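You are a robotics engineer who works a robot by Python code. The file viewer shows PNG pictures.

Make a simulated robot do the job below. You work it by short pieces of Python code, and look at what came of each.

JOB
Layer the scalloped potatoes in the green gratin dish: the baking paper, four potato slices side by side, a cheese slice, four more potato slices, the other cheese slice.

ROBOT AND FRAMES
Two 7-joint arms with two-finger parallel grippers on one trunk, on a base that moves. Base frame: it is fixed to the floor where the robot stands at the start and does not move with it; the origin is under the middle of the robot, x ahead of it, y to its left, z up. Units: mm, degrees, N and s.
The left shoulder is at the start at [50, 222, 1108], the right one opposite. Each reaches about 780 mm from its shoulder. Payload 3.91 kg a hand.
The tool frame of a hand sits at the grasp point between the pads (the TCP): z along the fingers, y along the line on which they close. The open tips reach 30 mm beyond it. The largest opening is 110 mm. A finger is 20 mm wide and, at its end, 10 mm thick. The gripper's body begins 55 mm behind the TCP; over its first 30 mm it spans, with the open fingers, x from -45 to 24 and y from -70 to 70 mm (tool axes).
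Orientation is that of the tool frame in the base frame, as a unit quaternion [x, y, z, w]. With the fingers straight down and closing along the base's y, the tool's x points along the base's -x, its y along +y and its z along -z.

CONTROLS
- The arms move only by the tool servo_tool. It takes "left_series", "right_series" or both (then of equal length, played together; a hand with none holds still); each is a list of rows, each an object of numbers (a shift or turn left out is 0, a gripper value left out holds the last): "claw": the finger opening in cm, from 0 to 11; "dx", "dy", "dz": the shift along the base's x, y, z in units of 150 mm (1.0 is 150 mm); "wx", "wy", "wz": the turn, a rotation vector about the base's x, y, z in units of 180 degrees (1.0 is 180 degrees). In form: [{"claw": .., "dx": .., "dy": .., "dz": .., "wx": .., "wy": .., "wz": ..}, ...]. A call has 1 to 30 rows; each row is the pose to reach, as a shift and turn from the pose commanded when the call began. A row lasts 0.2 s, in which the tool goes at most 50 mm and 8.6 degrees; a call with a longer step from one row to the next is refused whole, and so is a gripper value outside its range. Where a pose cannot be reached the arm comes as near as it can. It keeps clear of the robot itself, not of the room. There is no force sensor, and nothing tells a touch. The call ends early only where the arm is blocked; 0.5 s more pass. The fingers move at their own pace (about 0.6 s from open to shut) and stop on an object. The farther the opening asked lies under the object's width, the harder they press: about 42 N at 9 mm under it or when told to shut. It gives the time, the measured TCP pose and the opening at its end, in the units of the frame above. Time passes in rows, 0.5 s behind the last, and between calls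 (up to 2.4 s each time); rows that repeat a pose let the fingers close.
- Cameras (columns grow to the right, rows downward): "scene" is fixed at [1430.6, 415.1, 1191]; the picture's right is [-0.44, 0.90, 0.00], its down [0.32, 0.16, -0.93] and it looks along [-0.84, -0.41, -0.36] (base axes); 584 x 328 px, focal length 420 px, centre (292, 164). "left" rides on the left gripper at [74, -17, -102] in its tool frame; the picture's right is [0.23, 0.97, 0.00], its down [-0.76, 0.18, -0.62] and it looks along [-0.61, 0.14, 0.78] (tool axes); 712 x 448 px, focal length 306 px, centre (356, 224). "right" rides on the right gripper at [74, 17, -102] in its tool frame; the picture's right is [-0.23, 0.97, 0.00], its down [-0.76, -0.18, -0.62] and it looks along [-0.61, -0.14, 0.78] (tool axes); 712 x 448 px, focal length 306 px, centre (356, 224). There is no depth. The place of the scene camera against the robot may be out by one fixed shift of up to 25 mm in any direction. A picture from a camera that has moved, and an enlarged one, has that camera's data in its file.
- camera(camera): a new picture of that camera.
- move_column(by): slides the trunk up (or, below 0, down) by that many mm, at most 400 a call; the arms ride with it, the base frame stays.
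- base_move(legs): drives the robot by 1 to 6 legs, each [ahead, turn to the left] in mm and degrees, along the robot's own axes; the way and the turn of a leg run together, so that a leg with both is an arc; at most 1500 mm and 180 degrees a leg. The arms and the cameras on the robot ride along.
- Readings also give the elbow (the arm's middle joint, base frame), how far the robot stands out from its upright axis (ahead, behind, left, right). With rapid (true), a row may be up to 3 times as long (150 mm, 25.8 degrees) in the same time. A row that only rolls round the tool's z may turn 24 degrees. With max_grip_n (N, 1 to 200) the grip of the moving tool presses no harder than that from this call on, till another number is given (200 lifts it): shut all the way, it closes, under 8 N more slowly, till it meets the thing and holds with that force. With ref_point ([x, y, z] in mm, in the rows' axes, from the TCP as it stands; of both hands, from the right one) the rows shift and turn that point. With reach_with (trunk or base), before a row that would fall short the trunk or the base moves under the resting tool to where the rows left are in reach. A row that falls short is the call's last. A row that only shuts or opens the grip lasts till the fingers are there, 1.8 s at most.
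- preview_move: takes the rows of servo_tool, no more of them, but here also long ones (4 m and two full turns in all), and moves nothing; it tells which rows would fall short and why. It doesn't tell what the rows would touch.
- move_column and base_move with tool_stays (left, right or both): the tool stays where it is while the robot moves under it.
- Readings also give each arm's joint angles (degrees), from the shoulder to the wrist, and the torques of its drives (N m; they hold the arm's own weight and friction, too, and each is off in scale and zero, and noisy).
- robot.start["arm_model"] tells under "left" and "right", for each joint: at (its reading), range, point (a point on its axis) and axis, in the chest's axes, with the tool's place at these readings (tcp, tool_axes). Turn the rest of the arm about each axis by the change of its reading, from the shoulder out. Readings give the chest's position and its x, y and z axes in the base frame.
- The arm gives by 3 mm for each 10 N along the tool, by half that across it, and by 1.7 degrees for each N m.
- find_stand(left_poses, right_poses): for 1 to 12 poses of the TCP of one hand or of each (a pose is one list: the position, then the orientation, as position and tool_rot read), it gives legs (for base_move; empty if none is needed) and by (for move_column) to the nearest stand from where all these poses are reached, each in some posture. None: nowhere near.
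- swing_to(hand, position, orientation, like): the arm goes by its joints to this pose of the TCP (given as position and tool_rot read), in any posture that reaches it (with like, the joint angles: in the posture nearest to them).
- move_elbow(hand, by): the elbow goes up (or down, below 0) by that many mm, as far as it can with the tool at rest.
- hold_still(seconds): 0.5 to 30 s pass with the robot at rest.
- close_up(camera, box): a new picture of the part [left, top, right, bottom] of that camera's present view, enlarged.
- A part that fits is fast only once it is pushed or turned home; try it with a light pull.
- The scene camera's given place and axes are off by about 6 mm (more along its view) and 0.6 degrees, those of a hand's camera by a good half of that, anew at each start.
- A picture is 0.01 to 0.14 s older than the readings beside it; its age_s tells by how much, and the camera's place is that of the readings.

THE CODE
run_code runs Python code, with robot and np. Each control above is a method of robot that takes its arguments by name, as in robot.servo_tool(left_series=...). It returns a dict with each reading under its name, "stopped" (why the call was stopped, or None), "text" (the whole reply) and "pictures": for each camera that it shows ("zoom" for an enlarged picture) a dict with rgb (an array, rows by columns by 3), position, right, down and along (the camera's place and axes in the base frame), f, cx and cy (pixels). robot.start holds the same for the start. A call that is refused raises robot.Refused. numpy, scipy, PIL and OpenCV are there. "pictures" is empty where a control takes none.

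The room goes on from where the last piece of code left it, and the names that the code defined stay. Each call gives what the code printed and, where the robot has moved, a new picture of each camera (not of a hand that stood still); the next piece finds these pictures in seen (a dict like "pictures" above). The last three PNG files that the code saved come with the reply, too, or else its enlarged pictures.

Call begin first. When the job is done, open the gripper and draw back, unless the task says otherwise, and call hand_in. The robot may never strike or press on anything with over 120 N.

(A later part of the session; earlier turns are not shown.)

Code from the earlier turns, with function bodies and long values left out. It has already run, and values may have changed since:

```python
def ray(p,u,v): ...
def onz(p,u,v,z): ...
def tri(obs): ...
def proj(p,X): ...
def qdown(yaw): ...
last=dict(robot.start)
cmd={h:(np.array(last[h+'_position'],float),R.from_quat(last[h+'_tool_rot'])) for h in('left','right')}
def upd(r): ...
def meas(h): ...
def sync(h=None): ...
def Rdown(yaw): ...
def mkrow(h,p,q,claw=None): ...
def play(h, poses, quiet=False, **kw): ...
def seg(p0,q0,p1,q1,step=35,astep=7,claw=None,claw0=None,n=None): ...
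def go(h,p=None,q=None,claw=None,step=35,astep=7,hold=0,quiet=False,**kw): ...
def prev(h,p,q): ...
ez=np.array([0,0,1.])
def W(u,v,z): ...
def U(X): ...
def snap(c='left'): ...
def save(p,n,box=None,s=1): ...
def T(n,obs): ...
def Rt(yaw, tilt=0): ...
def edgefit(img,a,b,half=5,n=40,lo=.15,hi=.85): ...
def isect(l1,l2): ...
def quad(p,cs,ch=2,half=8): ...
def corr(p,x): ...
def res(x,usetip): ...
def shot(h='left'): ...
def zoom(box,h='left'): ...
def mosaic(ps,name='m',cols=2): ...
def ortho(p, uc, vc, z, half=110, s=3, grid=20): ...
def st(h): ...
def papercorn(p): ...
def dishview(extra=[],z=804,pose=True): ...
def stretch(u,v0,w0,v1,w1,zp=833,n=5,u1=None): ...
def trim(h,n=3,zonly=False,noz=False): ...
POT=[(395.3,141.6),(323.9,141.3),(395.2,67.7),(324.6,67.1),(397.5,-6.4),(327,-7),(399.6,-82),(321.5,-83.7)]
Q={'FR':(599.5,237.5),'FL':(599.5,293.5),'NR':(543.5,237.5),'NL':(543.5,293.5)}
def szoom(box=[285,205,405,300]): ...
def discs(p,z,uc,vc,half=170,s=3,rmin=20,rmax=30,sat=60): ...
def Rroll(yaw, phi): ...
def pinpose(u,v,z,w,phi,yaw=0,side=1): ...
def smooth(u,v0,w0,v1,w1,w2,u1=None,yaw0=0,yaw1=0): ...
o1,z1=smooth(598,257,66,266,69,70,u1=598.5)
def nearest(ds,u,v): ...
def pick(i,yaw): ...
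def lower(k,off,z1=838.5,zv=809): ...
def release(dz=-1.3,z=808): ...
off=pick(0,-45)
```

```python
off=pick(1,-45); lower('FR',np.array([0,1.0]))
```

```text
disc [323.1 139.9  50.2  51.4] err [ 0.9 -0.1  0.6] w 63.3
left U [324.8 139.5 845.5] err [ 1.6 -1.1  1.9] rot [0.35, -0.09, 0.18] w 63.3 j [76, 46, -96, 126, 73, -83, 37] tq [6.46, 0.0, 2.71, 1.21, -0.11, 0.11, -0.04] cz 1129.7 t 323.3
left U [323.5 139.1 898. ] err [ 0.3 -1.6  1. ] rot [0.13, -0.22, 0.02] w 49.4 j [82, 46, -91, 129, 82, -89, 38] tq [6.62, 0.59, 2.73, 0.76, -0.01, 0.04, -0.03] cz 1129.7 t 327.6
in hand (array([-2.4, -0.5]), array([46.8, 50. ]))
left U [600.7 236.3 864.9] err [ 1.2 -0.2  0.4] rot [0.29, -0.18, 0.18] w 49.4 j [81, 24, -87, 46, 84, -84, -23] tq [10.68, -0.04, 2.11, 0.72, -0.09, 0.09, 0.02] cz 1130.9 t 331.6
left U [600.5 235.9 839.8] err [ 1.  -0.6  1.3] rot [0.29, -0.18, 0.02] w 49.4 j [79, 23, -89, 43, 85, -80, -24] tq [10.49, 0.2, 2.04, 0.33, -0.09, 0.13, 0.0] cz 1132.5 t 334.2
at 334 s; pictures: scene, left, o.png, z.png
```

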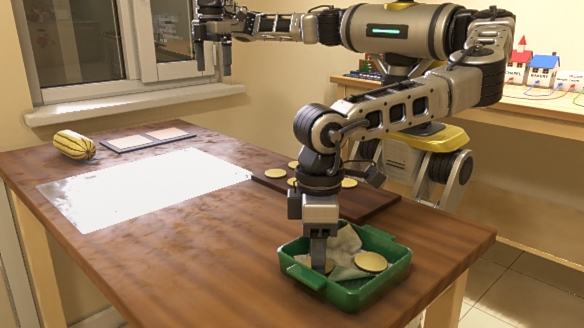

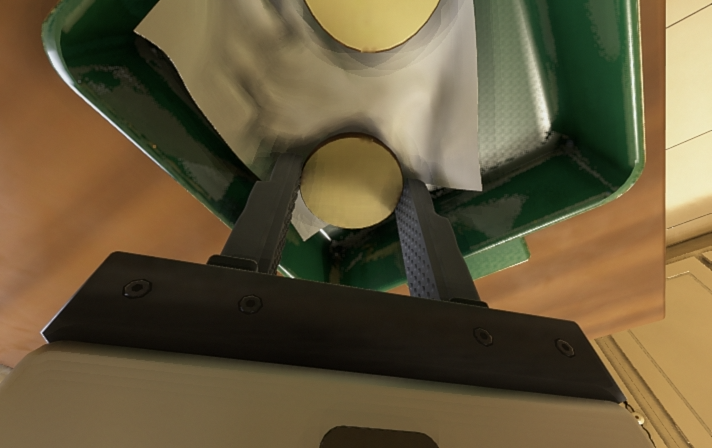

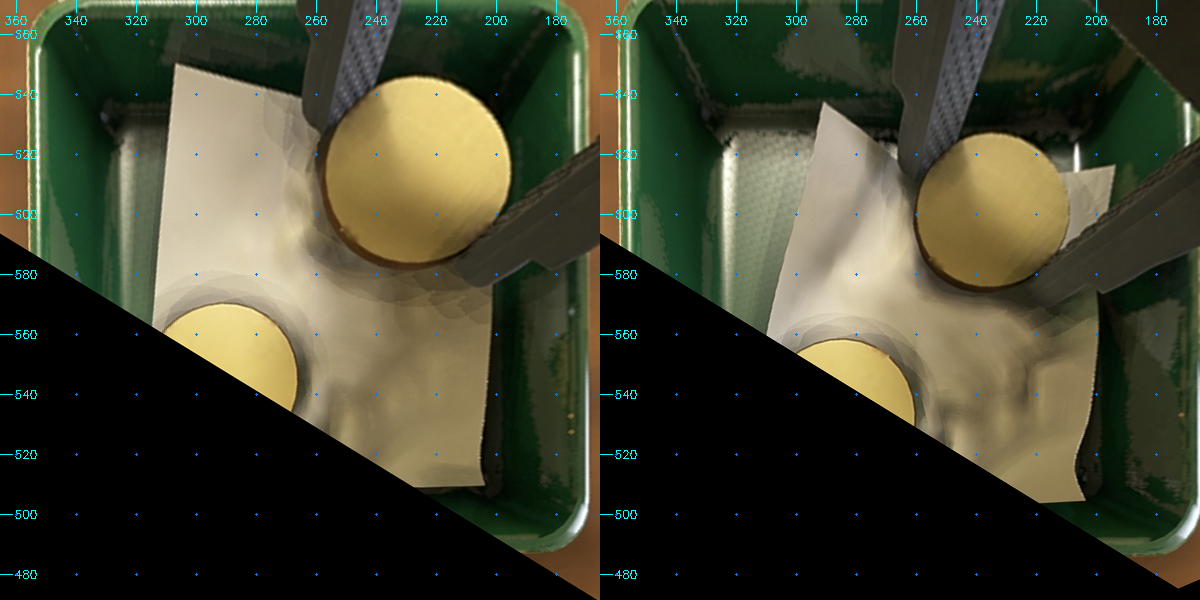

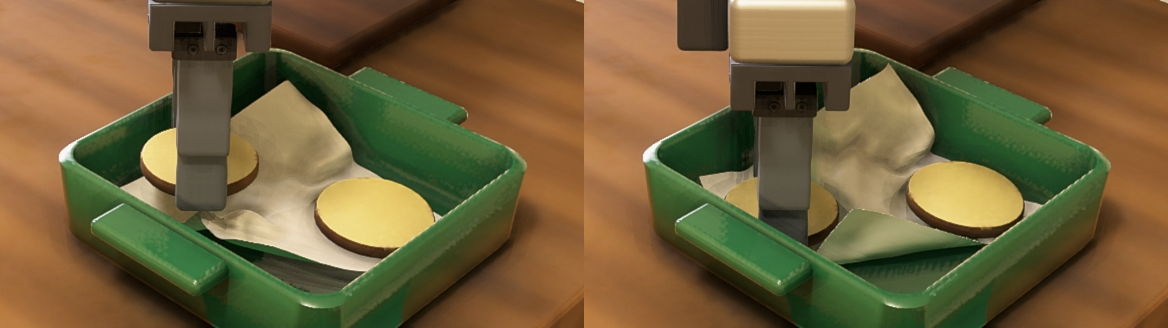

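```python
go('left',W(601.5,241,838.5),Rt(-41),step=1.5,hold=1)
go('left',W(603,243,862),step=3,hold=1)
go('left',W(590,250,905),Rt(0),step=10,hold=2)
p=shot(); mosaic([ortho(p,571.5,265.5,808,half=100)],'o',1); mosaic([szoom()],'z',1)
```

```text
left U [602.  241.2 840. ] err [0.5 0.2 1.5] rot [0.3, -0.17, 0.03] w 49.4 j [79, 22, -89, 42, 85, -80, -21] tq [10.6, -0.1, 1.97, 0.21, -0.04, -0.03, -0.03] cz 1132.5 t 335.5
left U [603.2 241.8 862.5] err [ 0.2 -1.2  0.5] rot [0.3, -0.17, 0.03] w 49.4 j [81, 24, -88, 44, 85, -83, -21] tq [11.08, -0.25, 2.23, 0.26, 0.02, -0.05, -0.05] cz 1132.5 t 337.4
left U [590.6 250.6 905.9] err [0.6 0.6 0.9] rot [0.13, 0.09, -0.11] w 49.4 j [86, 29, -89, 53, 88, -88, 24] tq [10.24, -0.49, 2.45, 0.15, -0.03, 0.1, -0.06] cz 1125.9 t 339.3
at 339 s; pictures: scene, left, o.png, z.png
```

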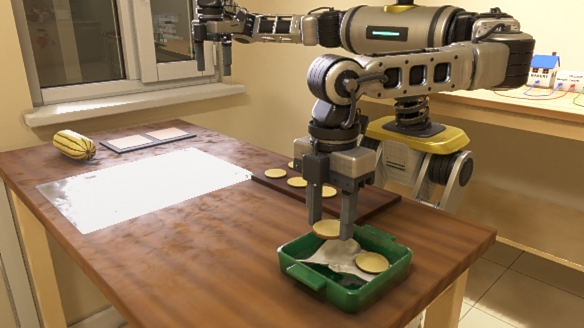

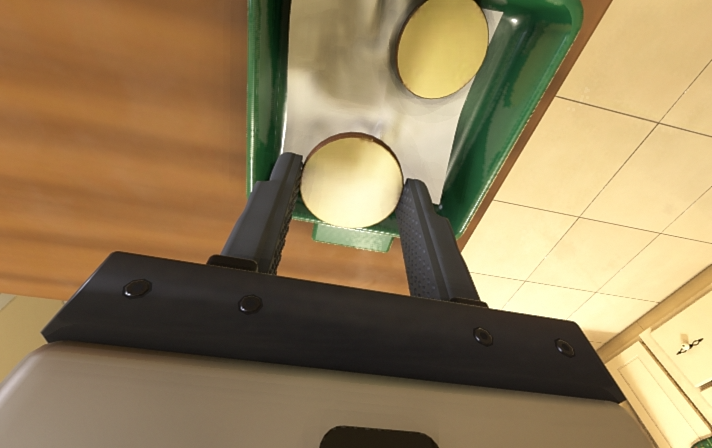

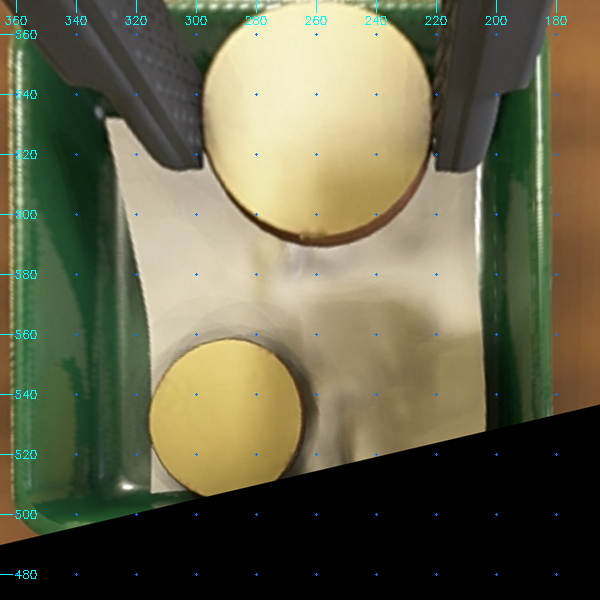

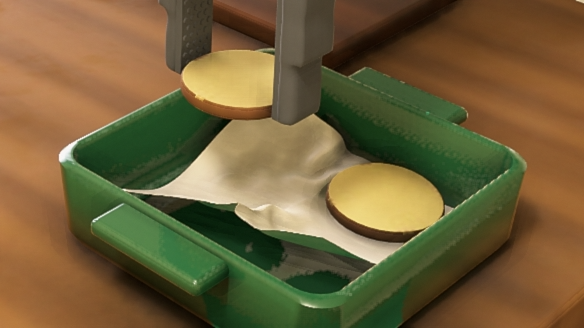

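```python
go('left',W(590,265,960),Rt(0,-10),step=15,hold=2)
pa=shot()
go('left',W(571,300,940),Rt(90,-5),step=15,hold=2)
pb=shot()
mosaic([ortho(pa,571.5,265.5,808,half=100),ortho(pb,571.5,265.5,808,half=100)],'o'); mosaic([szoom()],'z',1)
```

```text
left U [589.1 264.3 961.7] err [-0.9 -0.7  1.7] rot [0.49, 0.25, 0.09] w 49.4 j [90, 38, -86, 68, 84, -86, 30] tq [9.55, -0.68, 3.1, 0.16, -0.12, 0.21, -0.02] cz 1125.9 t 340.7
left U [570.6 299.3 941.2] err [-0.4 -0.7  1.2] rot [0.01, -0.04, 0.13] w 49.4 j [86, 37, -83, 61, 80, -95, 114] tq [10.06, 0.57, 2.76, 0.78, -0.12, 0.0, -0.08] cz 1131.2 t 343.8
at 344 s; pictures: scene, left, o.png, z.png
```

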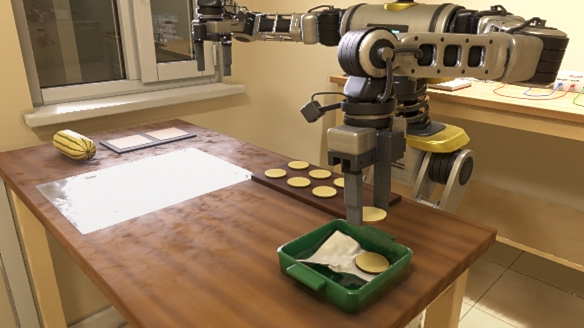

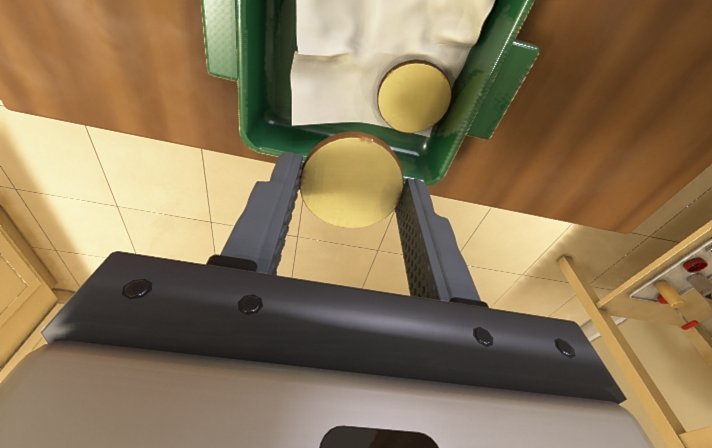

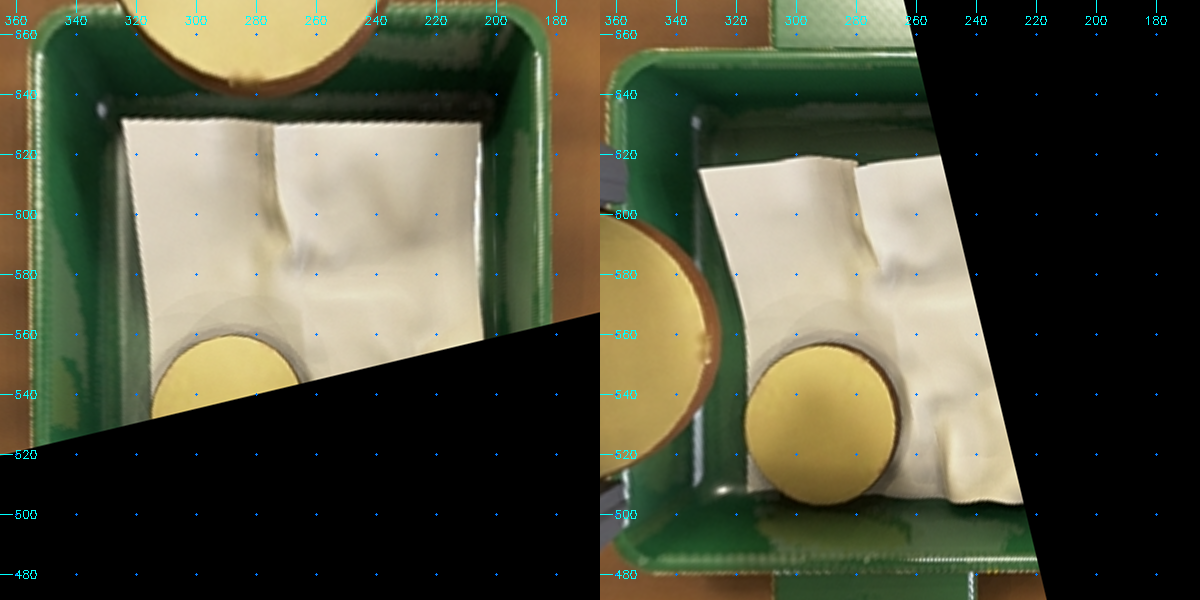

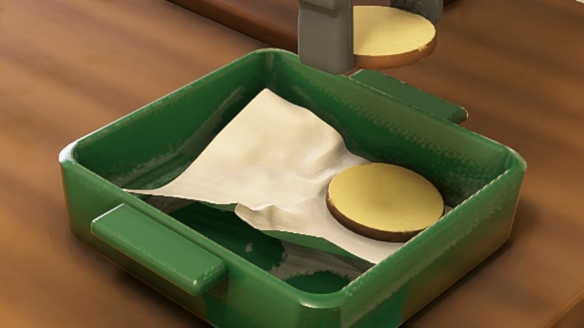

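```python
go('left',W(600,255,935),Rt(45,-5),step=15,hold=2)
pc=shot(); sz=robot.close_up(camera='scene',box=[285,205,405,300])['pictures']['zoom']
def fromortho(p,u,v,z): return (p,*proj(p,W(u,v,z)))
T('FRc',[fromortho(pa,630.5,205,808),(sz,122,190)])
T('FLc',[fromortho(pa,631.5,324.5,808),fromortho(pb,614.5,332,808)])
T('ridge',[fromortho(pa,630,274,808),fromortho(pb,616,280,808)])
T('ridge',[fromortho(pa,630,274,808),(sz,238,204)])
mosaic([ortho(pc,571.5,265.5,808,half=100)],'o',1)
```

```text
left U [601.1 255.7 936. ] err [1.1 0.7 1. ] rot [0.15, 0.1, 0.03] w 49.4 j [86, 29, -82, 55, 79, -91, 70] tq [10.5, -0.44, 2.53, 0.42, -0.14, 0.05, -0.01] cz 1131.2 t 345.8
FRc [623.6 207.5 820. ] [0.4, 0.4]
FLc [609.8 311.8 847.4] [0.2, 0.2]
ridge [611.7 270.3 841.7] [0.3, 0.3]
ridge [614.4 269.5 838. ] [1.3, 1.3]
at 346 s; pictures: scene, left, o.png
```

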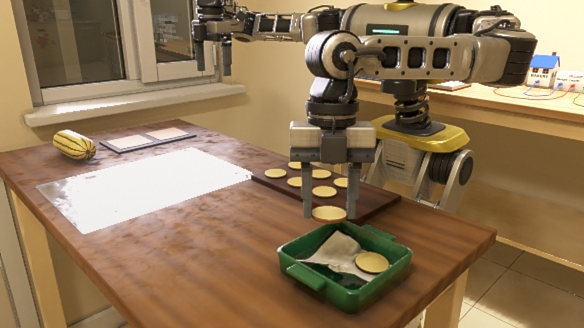

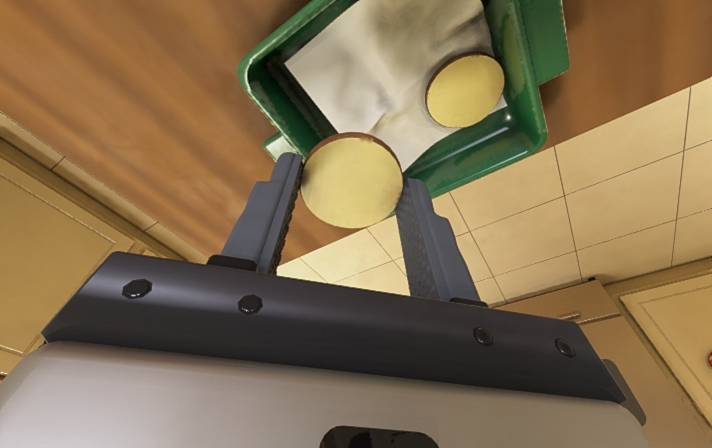

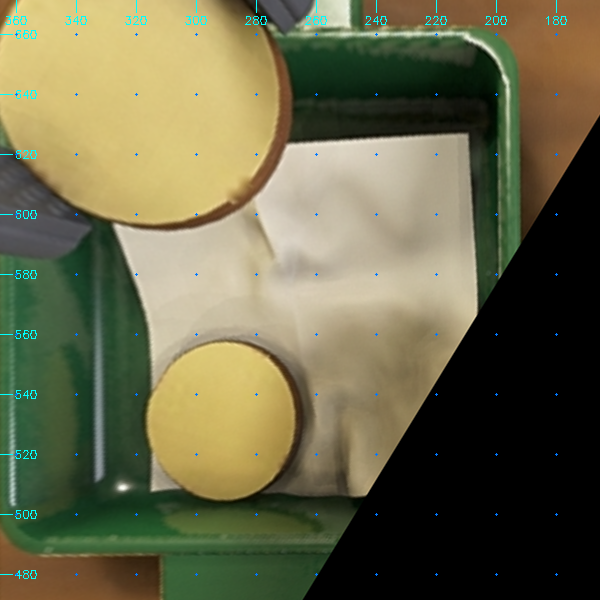

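```python
go('left',W(592,234,880),Rt(45),step=12,hold=1,quiet=True)
go('left',W(592,234,864),step=5,hold=1,quiet=True)
go('left',W(596,235,850),step=2.5,hold=1)
p=shot(); o0=ortho(p,571.5,265.5,809,half=100); s0=szoom()
go('left',W(599,237,839),step=2,hold=1)
p=shot(); o1=ortho(p,571.5,265.5,809,half=100); s1=szoom()
mosaic([o0,o1],'o'); mosaic([s0,s1],'z')
```

```text
left U [595.3 233.3 851.3] err [-0.7 -1.7  1.3] rot [0.2, 0.16, -0.12] w 49.4 j [80, 24, -88, 47, 85, -82, 68] tq [10.55, 0.7, 2.28, 0.44, 0.04, 0.05, 0.01] cz 1130.9 t 350.3
left U [599.2 235.2 839.9] err [ 0.2 -1.8  0.9] rot [0.17, 0.27, -0.01] w 49.4 j [79, 23, -88, 43, 85, -81, 66] tq [10.58, 0.03, 2.16, 0.55, -0.11, 0.17, 0.01] cz 1130.9 t 351.7
at 352 s; pictures: scene, left, o.png, z.png
```

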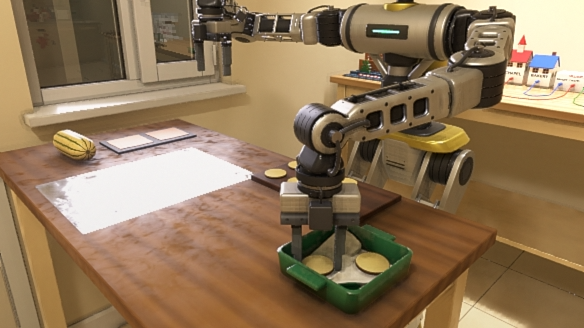

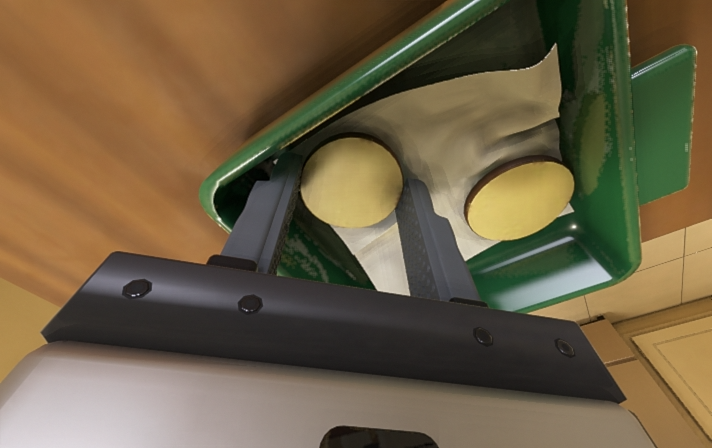

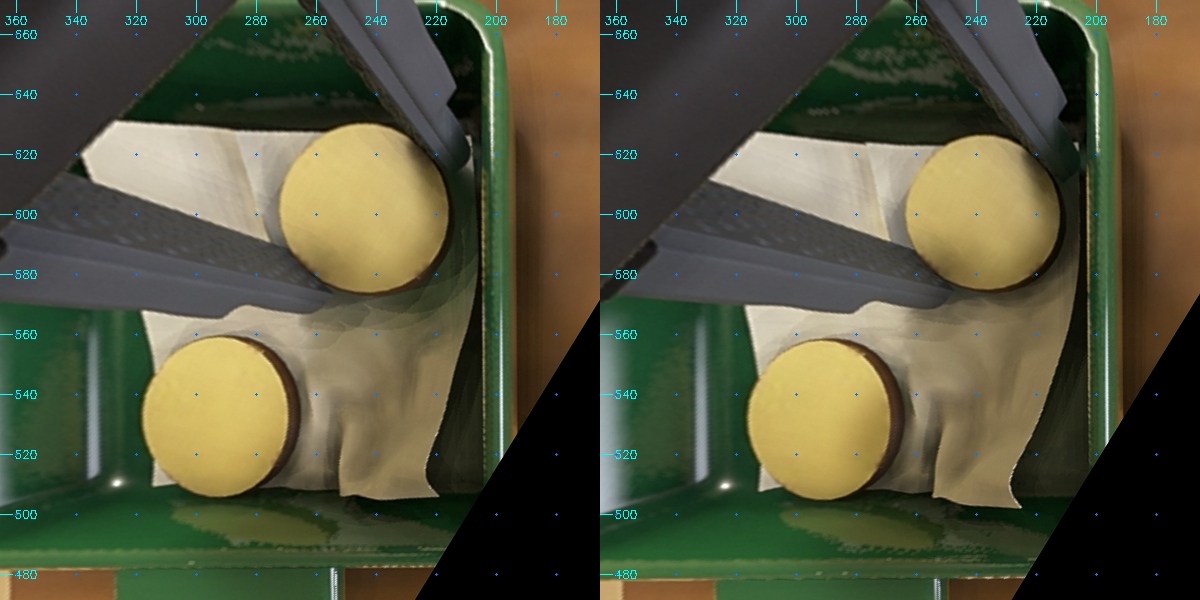

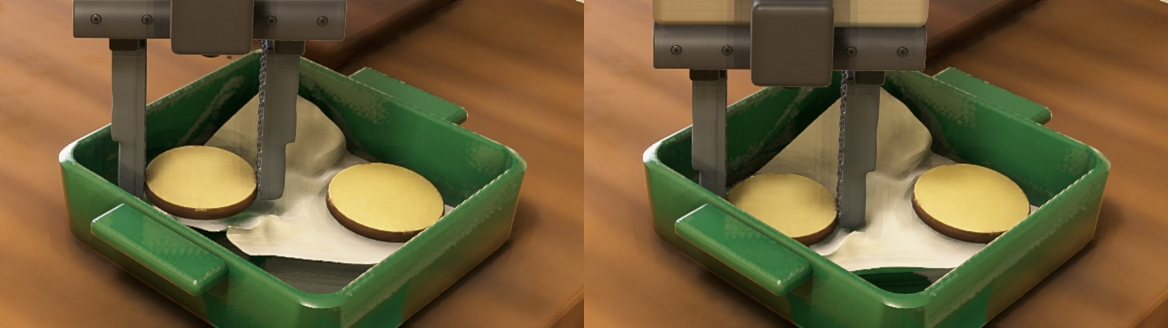

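```python
go('left',W(599,237,837.6),hold=1,quiet=True)
go('left',W(601,240.5,837.6),step=1.2,hold=1)
p=release(dz=0)
```

```text
left U [601.4 240.  838.9] err [ 0.4 -0.5  1.3] rot [0.31, 0.19, -0.01] w 49.4 j [79, 22, -88, 42, 85, -81, 65] tq [10.79, -0.18, 2.12, 0.26, 0.01, 0.08, -0.02] cz 1130.9 t 353.4
left U [601.3 239.8 839. ] err [ 0.3 -0.7  1.4] rot [0.31, 0.19, -0.01] w 49.4 j [79, 22, -88, 42, 85, -81, 65] tq [10.78, 0.27, 1.88, 0.57, 0.0, 0.06, -0.01] cz 1130.9 t 353.9
left U [601.1 239.9 838.4] err [ 0.1 -0.6  0.8] rot [0.31, 0.19, -0.12] w 55.3 j [79, 22, -88, 42, 85, -81, 65] tq [10.75, -0.01, 2.01, 0.14, 0.0, -0.01, -0.07] cz 1130.9 t 354.9
[[533.9 296.5  49.   52.3]
 [602.7 242.3  49.5  50.5]]
at 360 s; pictures: scene, left, o.png, z.png
```

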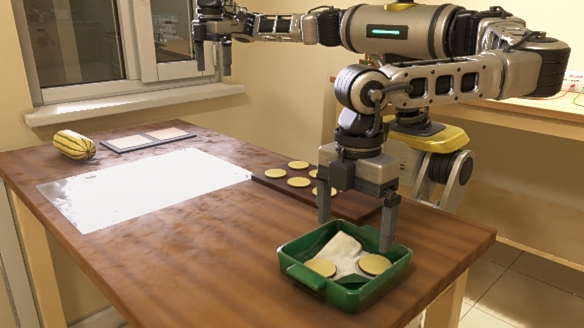

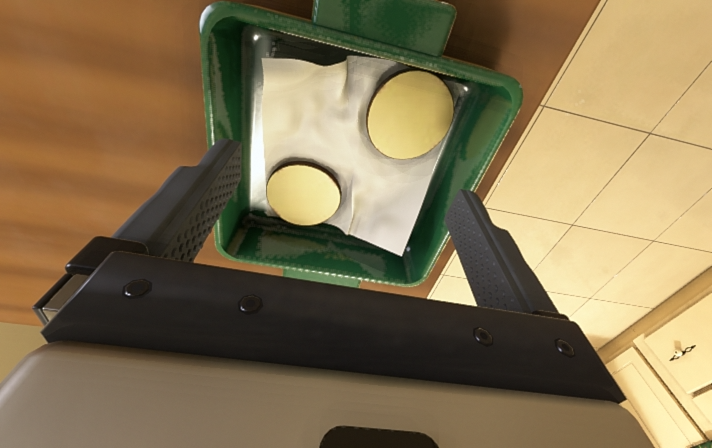

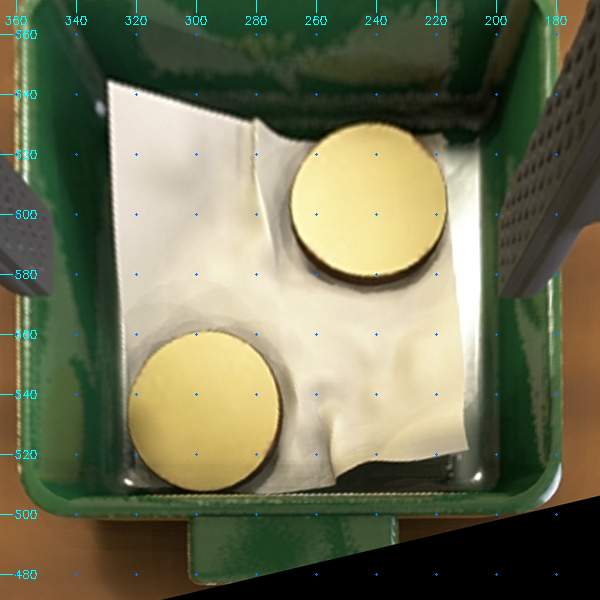

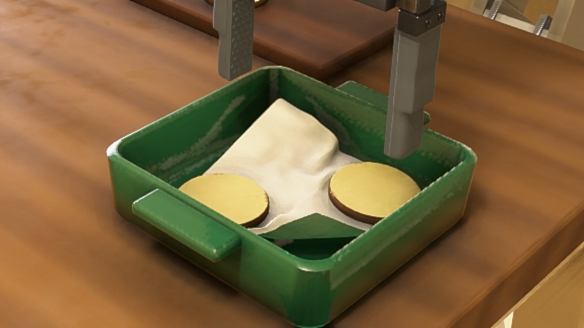

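```python
def arcdown(tu,tv,du,dv,z1=838.6,H=26,zv=809):
    go('left',W(tu+du,tv+dv,895),step=28,hold=1,quiet=True)
    go('left',W(tu+du,tv+dv,z1+H+6),step=7,hold=1)
    q=cmd['left'][1]
    def P(h): f=min(1,(h/H)**2); return (W(tu+du*f,tv+dv*f,z1+h),q,None)
    play('left',[P(h) for h in np.linspace(H+3,10,8)]+[P(10)])
    p=shot(); o0=ortho(p,571.5,265.5,zv,half=100); s0=szoom()
    play('left',[P(h) for h in (8,6,4,2,0,0)])
    p=shot(); o1=ortho(p,571.5,265.5,zv,half=100); s1=szoom()
    mosaic([o0,o1],'o'); mosaic([s0,s1],'z')
off=pick(2,-52); arcdown(597,297,-6,-7)
```

```text
disc [393.8  66.8  50.   51.4] err [-0.1 -0.6  0.3] w 63.3
left U [394.1  68.5 845.6] err [-0.5  1.1  2. ] rot [0.21, -0.29, -0.0] w 63.3 j [77, 28, -94, 105, 76, -84, 26] tq [8.01, 0.18, 3.32, 0.93, -0.07, 0.11, -0.06] cz 1133.5 t 365.2
left U [395.1  66.8 898.7] err [ 0.6 -0.7  1.7] rot [0.12, -0.23, -0.0] w 49.0 j [82, 28, -89, 107, 82, -89, 27] tq [8.4, -0.67, 3.43, 0.67, 0.01, -0.04, 0.03] cz 1133.5 t 369.3
in hand None
left U [590.7 289.1 871.2] err [-0.3 -0.9  0.6] rot [0.19, -0.13, 0.09] w 49.0 j [81, 31, -86, 49, 84, -84, -34] tq [10.42, -0.04, 2.25, 0.26, -0.1, 0.11, -0.05] cz 1135.1 t 373.2
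left U [598.  294.4 850.1] err [ 1.8 -1.6  1.5] rot [0.28, -0.2, 0.09] w 49.0 j [79, 29, -86, 44, 84, -82, -37] tq [10.31, 0.6, 1.95, 0.19, -0.06, 0.12, -0.06] cz 1135.1 t 375.3
left U [597.3 297.4 840.1] err [0.3 0.4 1.5] rot [0.28, -0.2, 0.09] w 49.0 j [78, 28, -86, 42, 84, -81, -38] tq [10.05, 0.19, 1.93, 0.49, -0.03, 0.1, -0.04] cz 1135.1 t 376.9
at 377 s; pictures: scene, left, o.png, z.png
```

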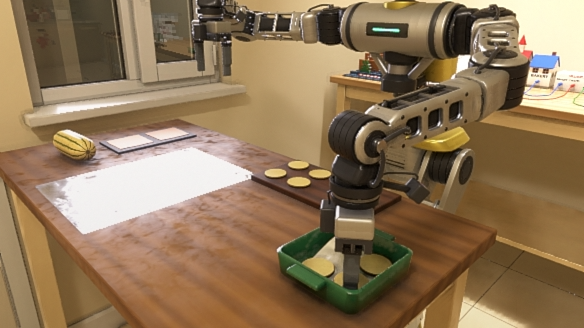

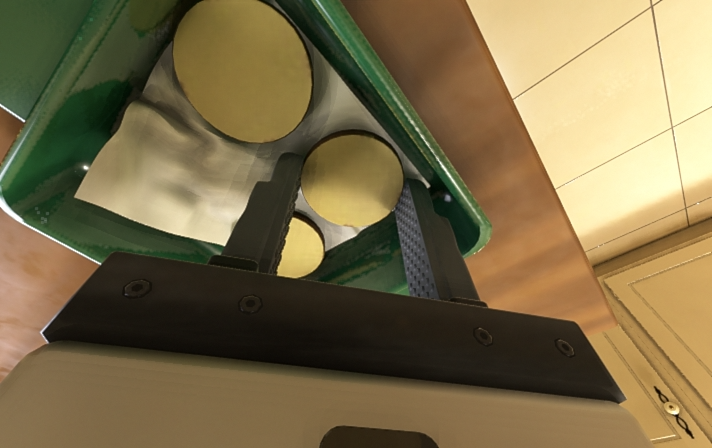

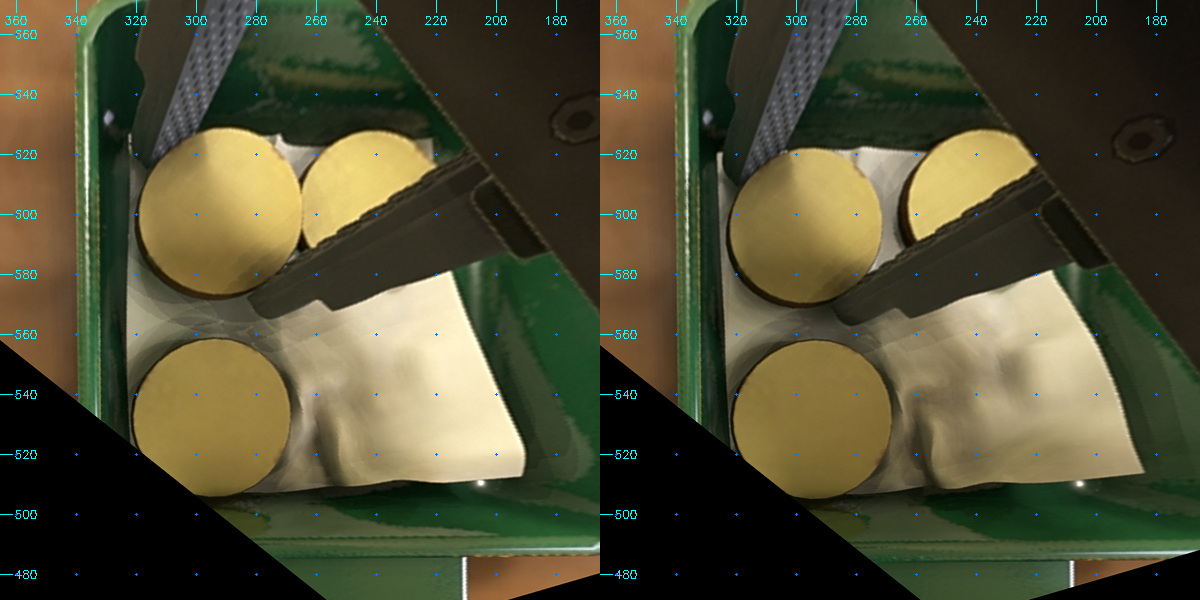

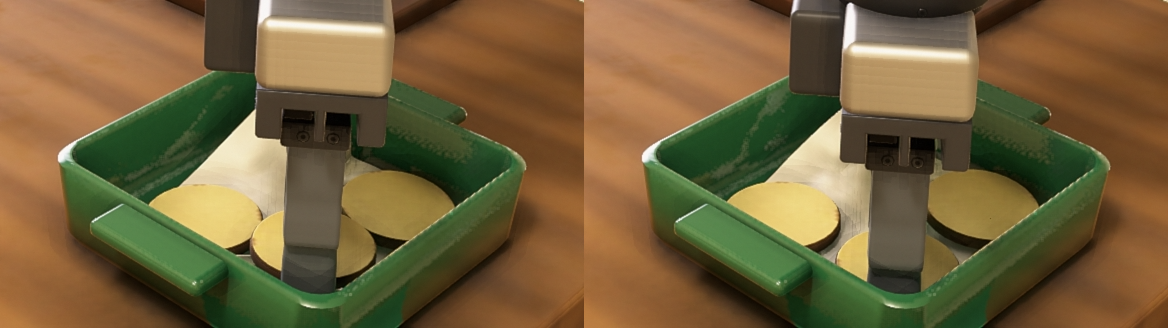

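```python
go('left',W(597,297,837.4),hold=1,quiet=True)
go('left',W(599,296,837.4),step=1.2,hold=1)
p=release(dz=0)
```

```text
left U [598.8 295.3 838.2] err [-0.2 -0.7  0.8] rot [0.19, -0.13, 0.09] w 49.0 j [78, 28, -86, 41, 84, -81, -38] tq [10.62, 0.46, 1.89, 0.57, -0.08, 0.07, 0.01] cz 1135.1 t 378.1
left U [598.8 295.2 838.2] err [-0.2 -0.8  0.8] rot [0.19, -0.13, 0.09] w 49.0 j [78, 28, -86, 41, 84, -81, -38] tq [10.58, 0.9, 1.71, 0.58, -0.04, 0.05, -0.01] cz 1135.1 t 378.6
left U [598.8 295.2 838.3] err [-0.2 -0.8  0.9] rot [0.19, -0.13, 0.09] w 55.2 j [78, 28, -86, 41, 84, -81, -38] tq [10.44, 0.75, 1.93, 0.45, -0.05, 0.01, -0.02] cz 1135.1 t 379.4
[[534.8 294.7  48.8  52.1]
 [595.9 297.   48.7  53.3]
 [602.7 236.1  49.   50.7]]
at 385 s; pictures: scene, left, o.png, z.png
```

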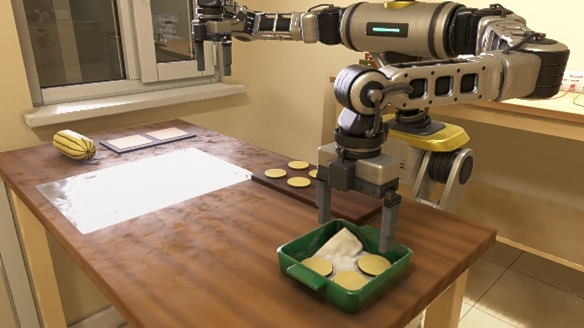

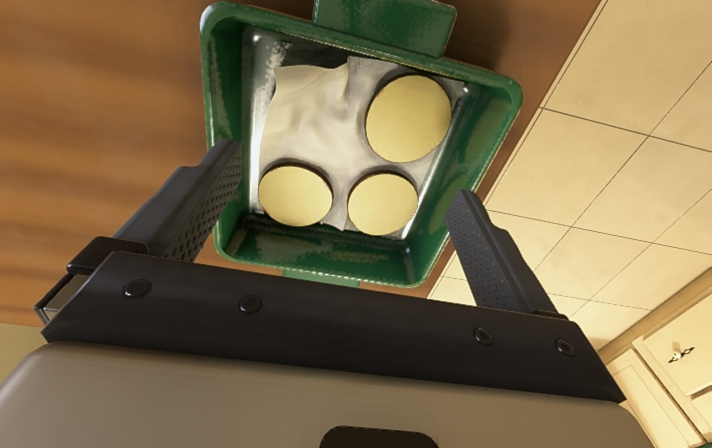

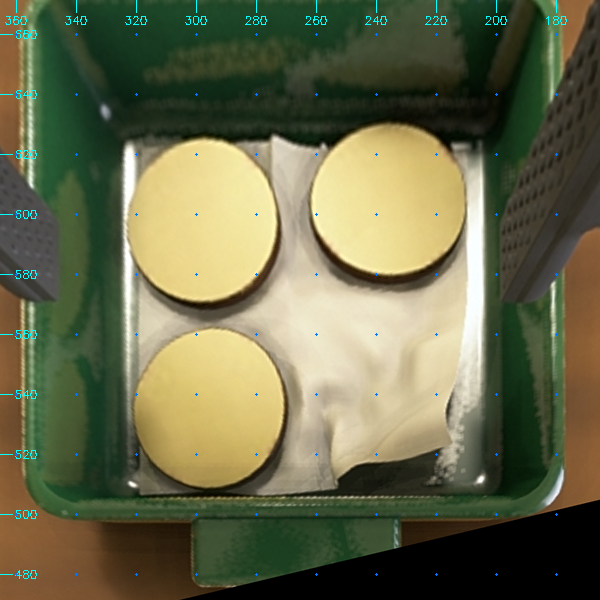

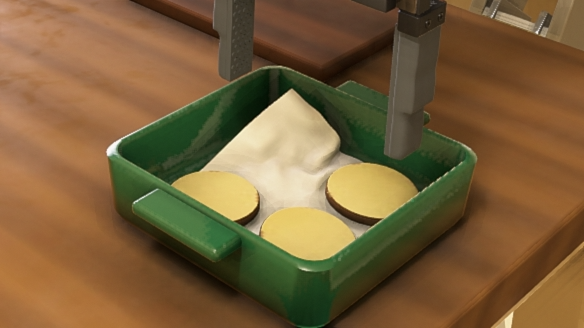

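```python
sz=robot.close_up(camera='scene',box=[285,205,405,300])['pictures']['zoom']
print(proj(sz,W(520,222,833)))
pcn=T('NRc',[fromortho(p,522,215.5,808),(sz,(293-292)*1/1+292,89)]) if False else None
zz=robot.close_up(camera='scene',box=[265,195,425,315])['pictures']['zoom']
T('NRc',[fromortho(p,522,215.5,808),(zz,293,89)])
off=pick(3,-45); arcdown(541.5,237,9,12)
```

```text
[294.7  93.8]
NRc [515.8 219.5 838.4] [1.7, 1.7]
disc [323.8  66.1  49.9  51.3] err [-1.3 -1.7  2.3] w 62.6
left U [325.2  67.8 845.8] err [0.4 0.5 2.2] rot [0.22, 0.13, 0.02] w 62.6 j [75, 30, -94, 119, 73, -86, 45] tq [6.91, -0.65, 2.9, 1.26, -0.06, 0.08, -0.02] cz 1132.7 t 390.0
left U [325.   68.  897.7] err [0.2 0.7 0.7] rot [0.22, 0.13, 0.02] w 50.1 j [80, 30, -89, 122, 81, -91, 46] tq [7.3, -0.58, 3.04, 0.53, 0.04, -0.02, 0.0] cz 1132.7 t 393.8
in hand None
left U [551.8 248.9 871.5] err [ 1.3 -0.1  0.9] rot [0.1, -0.06, 0.02] w 50.1 j [78, 37, -85, 68, 82, -85, -13] tq [9.57, 0.26, 3.03, 0.51, -0.09, 0.12, 0.0] cz 1138.9 t 397.8
left U [543.2 239.6 848.8] err [0.4 0.9 0.2] rot [0.04, -0.16, 0.18] w 50.1 j [78, 37, -88, 70, 82, -82, -11] tq [9.45, 0.15, 3.14, 0.4, -0.07, 0.1, -0.04] cz 1136.9 t 399.8
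left U [542.2 237.8 839.4] err [0.7 0.8 0.8] rot [0.13, -0.22, 0.02] w 50.1 j [76, 36, -88, 70, 82, -81, -11] tq [9.38, 0.49, 2.94, 0.85, -0.12, 0.06, 0.02] cz 1136.9 t 401.2
at 401 s; pictures: scene, left, o.png, z.png
```

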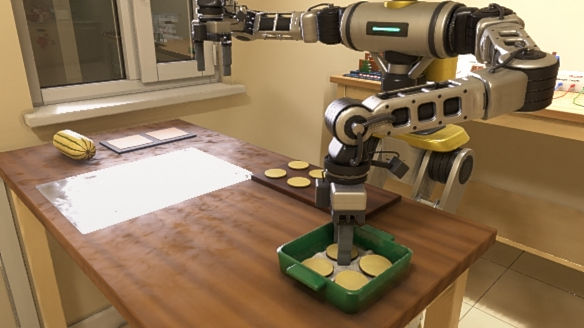

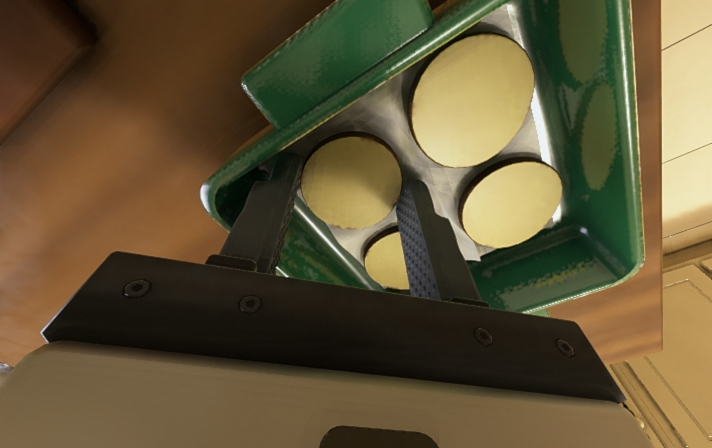

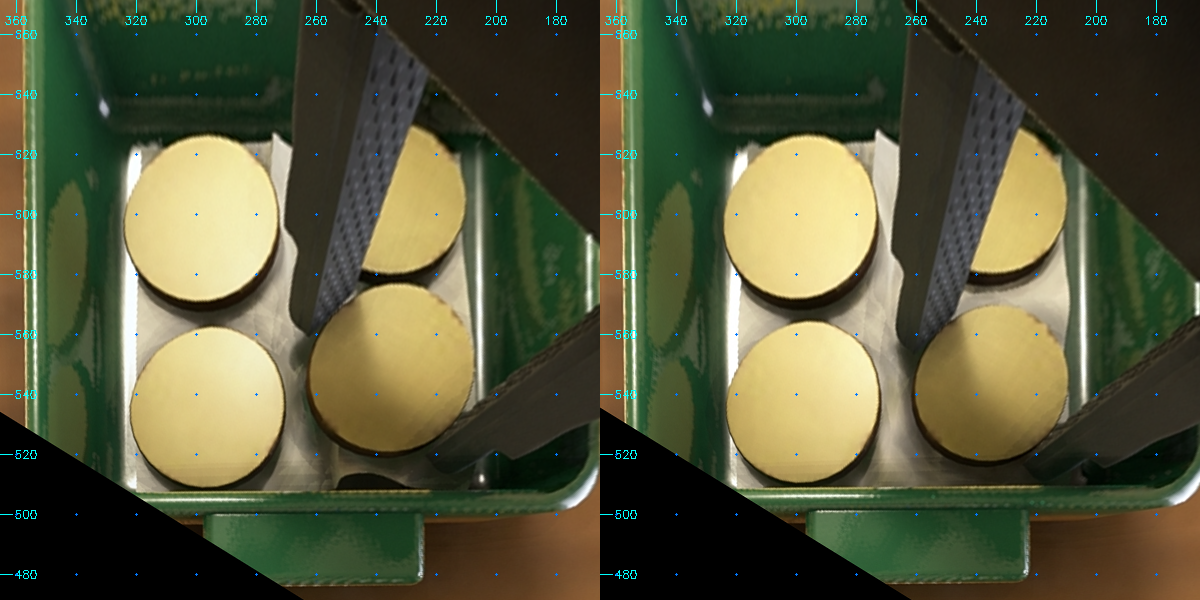

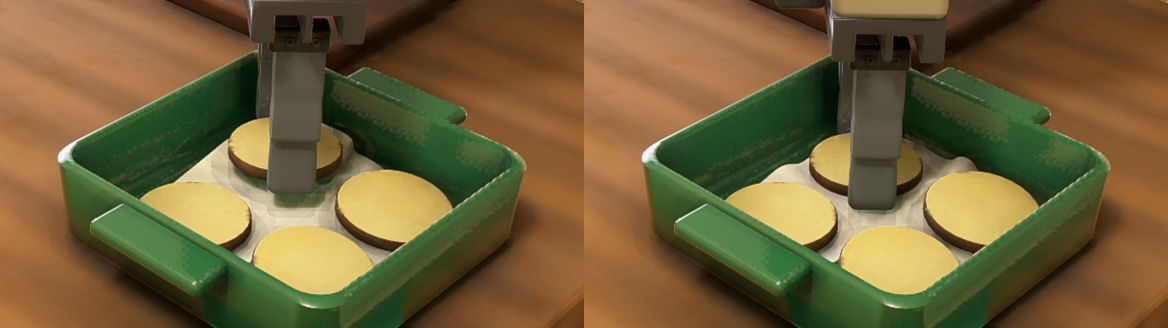

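```python
p=release(dz=-1.0)
a=zoom([230,20,500,280]); mosaic([a],'m',1)
```

```text
left U [542.  237.7 839.4] err [0.5 0.7 1.8] rot [0.04, -0.16, 0.02] w 50.1 j [76, 36, -88, 70, 82, -81, -10] tq [9.6, 0.89, 2.99, 0.71, -0.02, 0.02, 0.0] cz 1136.9 t 401.9
left U [542.  237.8 839.4] err [0.5 0.8 1.8] rot [0.04, -0.16, 0.02] w 55.0 j [76, 36, -88, 70, 82, -81, -10] tq [9.65, 0.79, 2.84, 0.73, -0.02, 0.01, -0.01] cz 1136.9 t 402.7
[[537.6 298.4  47.7  52.1]
 [597.3 299.1  48.2  53.1]
 [544.  236.1  50.4  51.8]
 [604.1 236.9  49.7  50.6]]
at 408 s; pictures: scene, left, o.png, z.png, m.png
```

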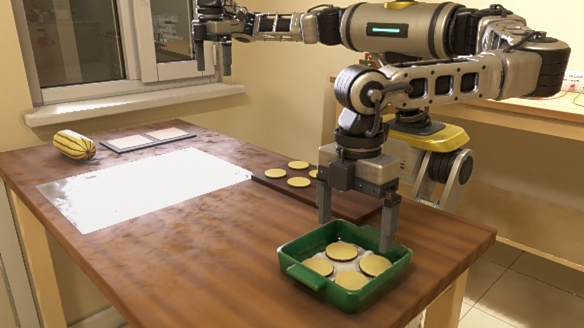

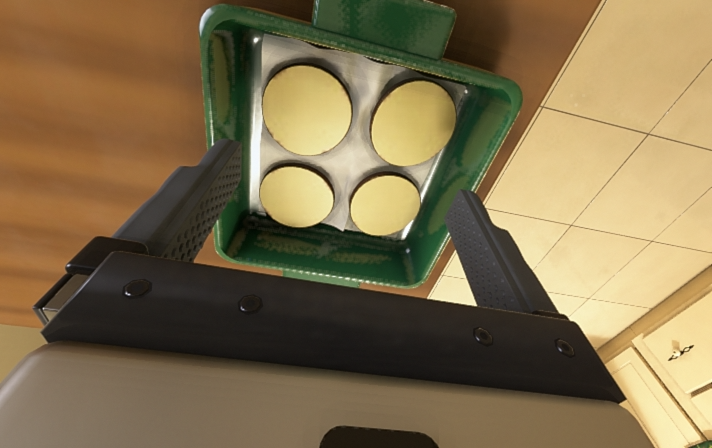

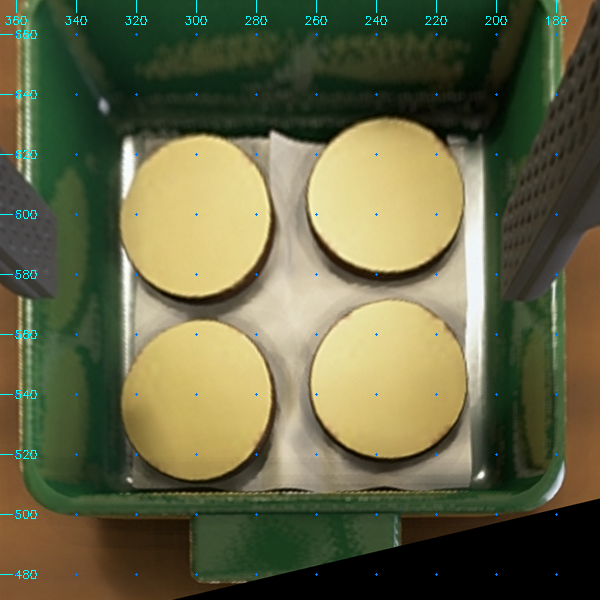

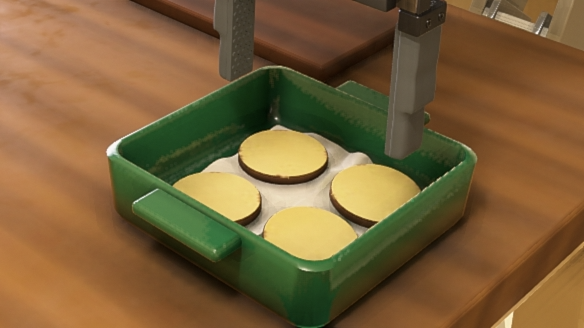

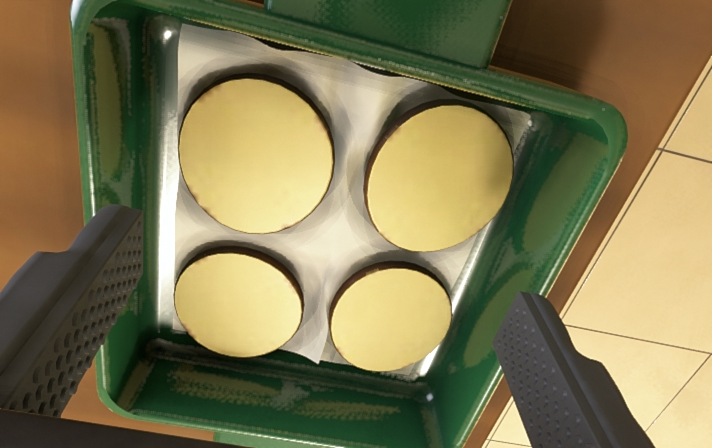

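```python
go('left',W(380,280,1020),Rt(0),claw=100,quiet=True)
RC=[]
for (u,v,z,yaw,tilt) in [(400,-520,980,0,0),(400,-540,950,0,10),(420,-520,950,-50,0),(410,-570,950,40,0)]:
    r=go('right',W(u,v,z),Rt(yaw,tilt),hold=2); RC.append(shot('right'))
mosaic(RC,'m')
```

```text
right U [ 394.1 -501.4  987.2] err [-5.9 18.6  7.2] rot [-0.15, -0.21, -0.45] w 109.8 j [69, 82, -58, 90, -93, 101, -172] tq [5.65, 3.64, 5.14, 0.45, 0.03, 0.04, -0.03] cz 1134.7 t 411.2
right U [ 394.6 -499.5  985.6] err [-5.4 40.5 35.6] rot [-3.56, -9.61, -0.44] w 109.8 j [69, 82, -58, 90, -93, 101, -172] tq [5.38, 3.51, 4.82, 0.1, 0.05, -0.06, -0.11] cz 1134.7 t 411.6
right U [ 413.9 -480.5  985.6] err [-6.1 39.5 35.6] rot [-9.2, -3.38, -0.52] w 109.8 j [67, 80, -57, 98, -101, 97, -115] tq [5.77, 3.77, 5.04, -0.47, 0.01, -0.18, -0.02] cz 1134.7 t 413.7
right U [ 406.1 -508.3  985.9] err [-3.9 61.7 35.9] rot [0.08, -9.75, -41.13] w 109.8 j [64, 86, -55, 93, -93, 90, -172] tq [5.1, 3.99, 5.31, -0.34, 0.09, -0.23, -0.09] cz 1134.7 t 415.6
at 416 s; pictures: scene, right, left, m.png
```

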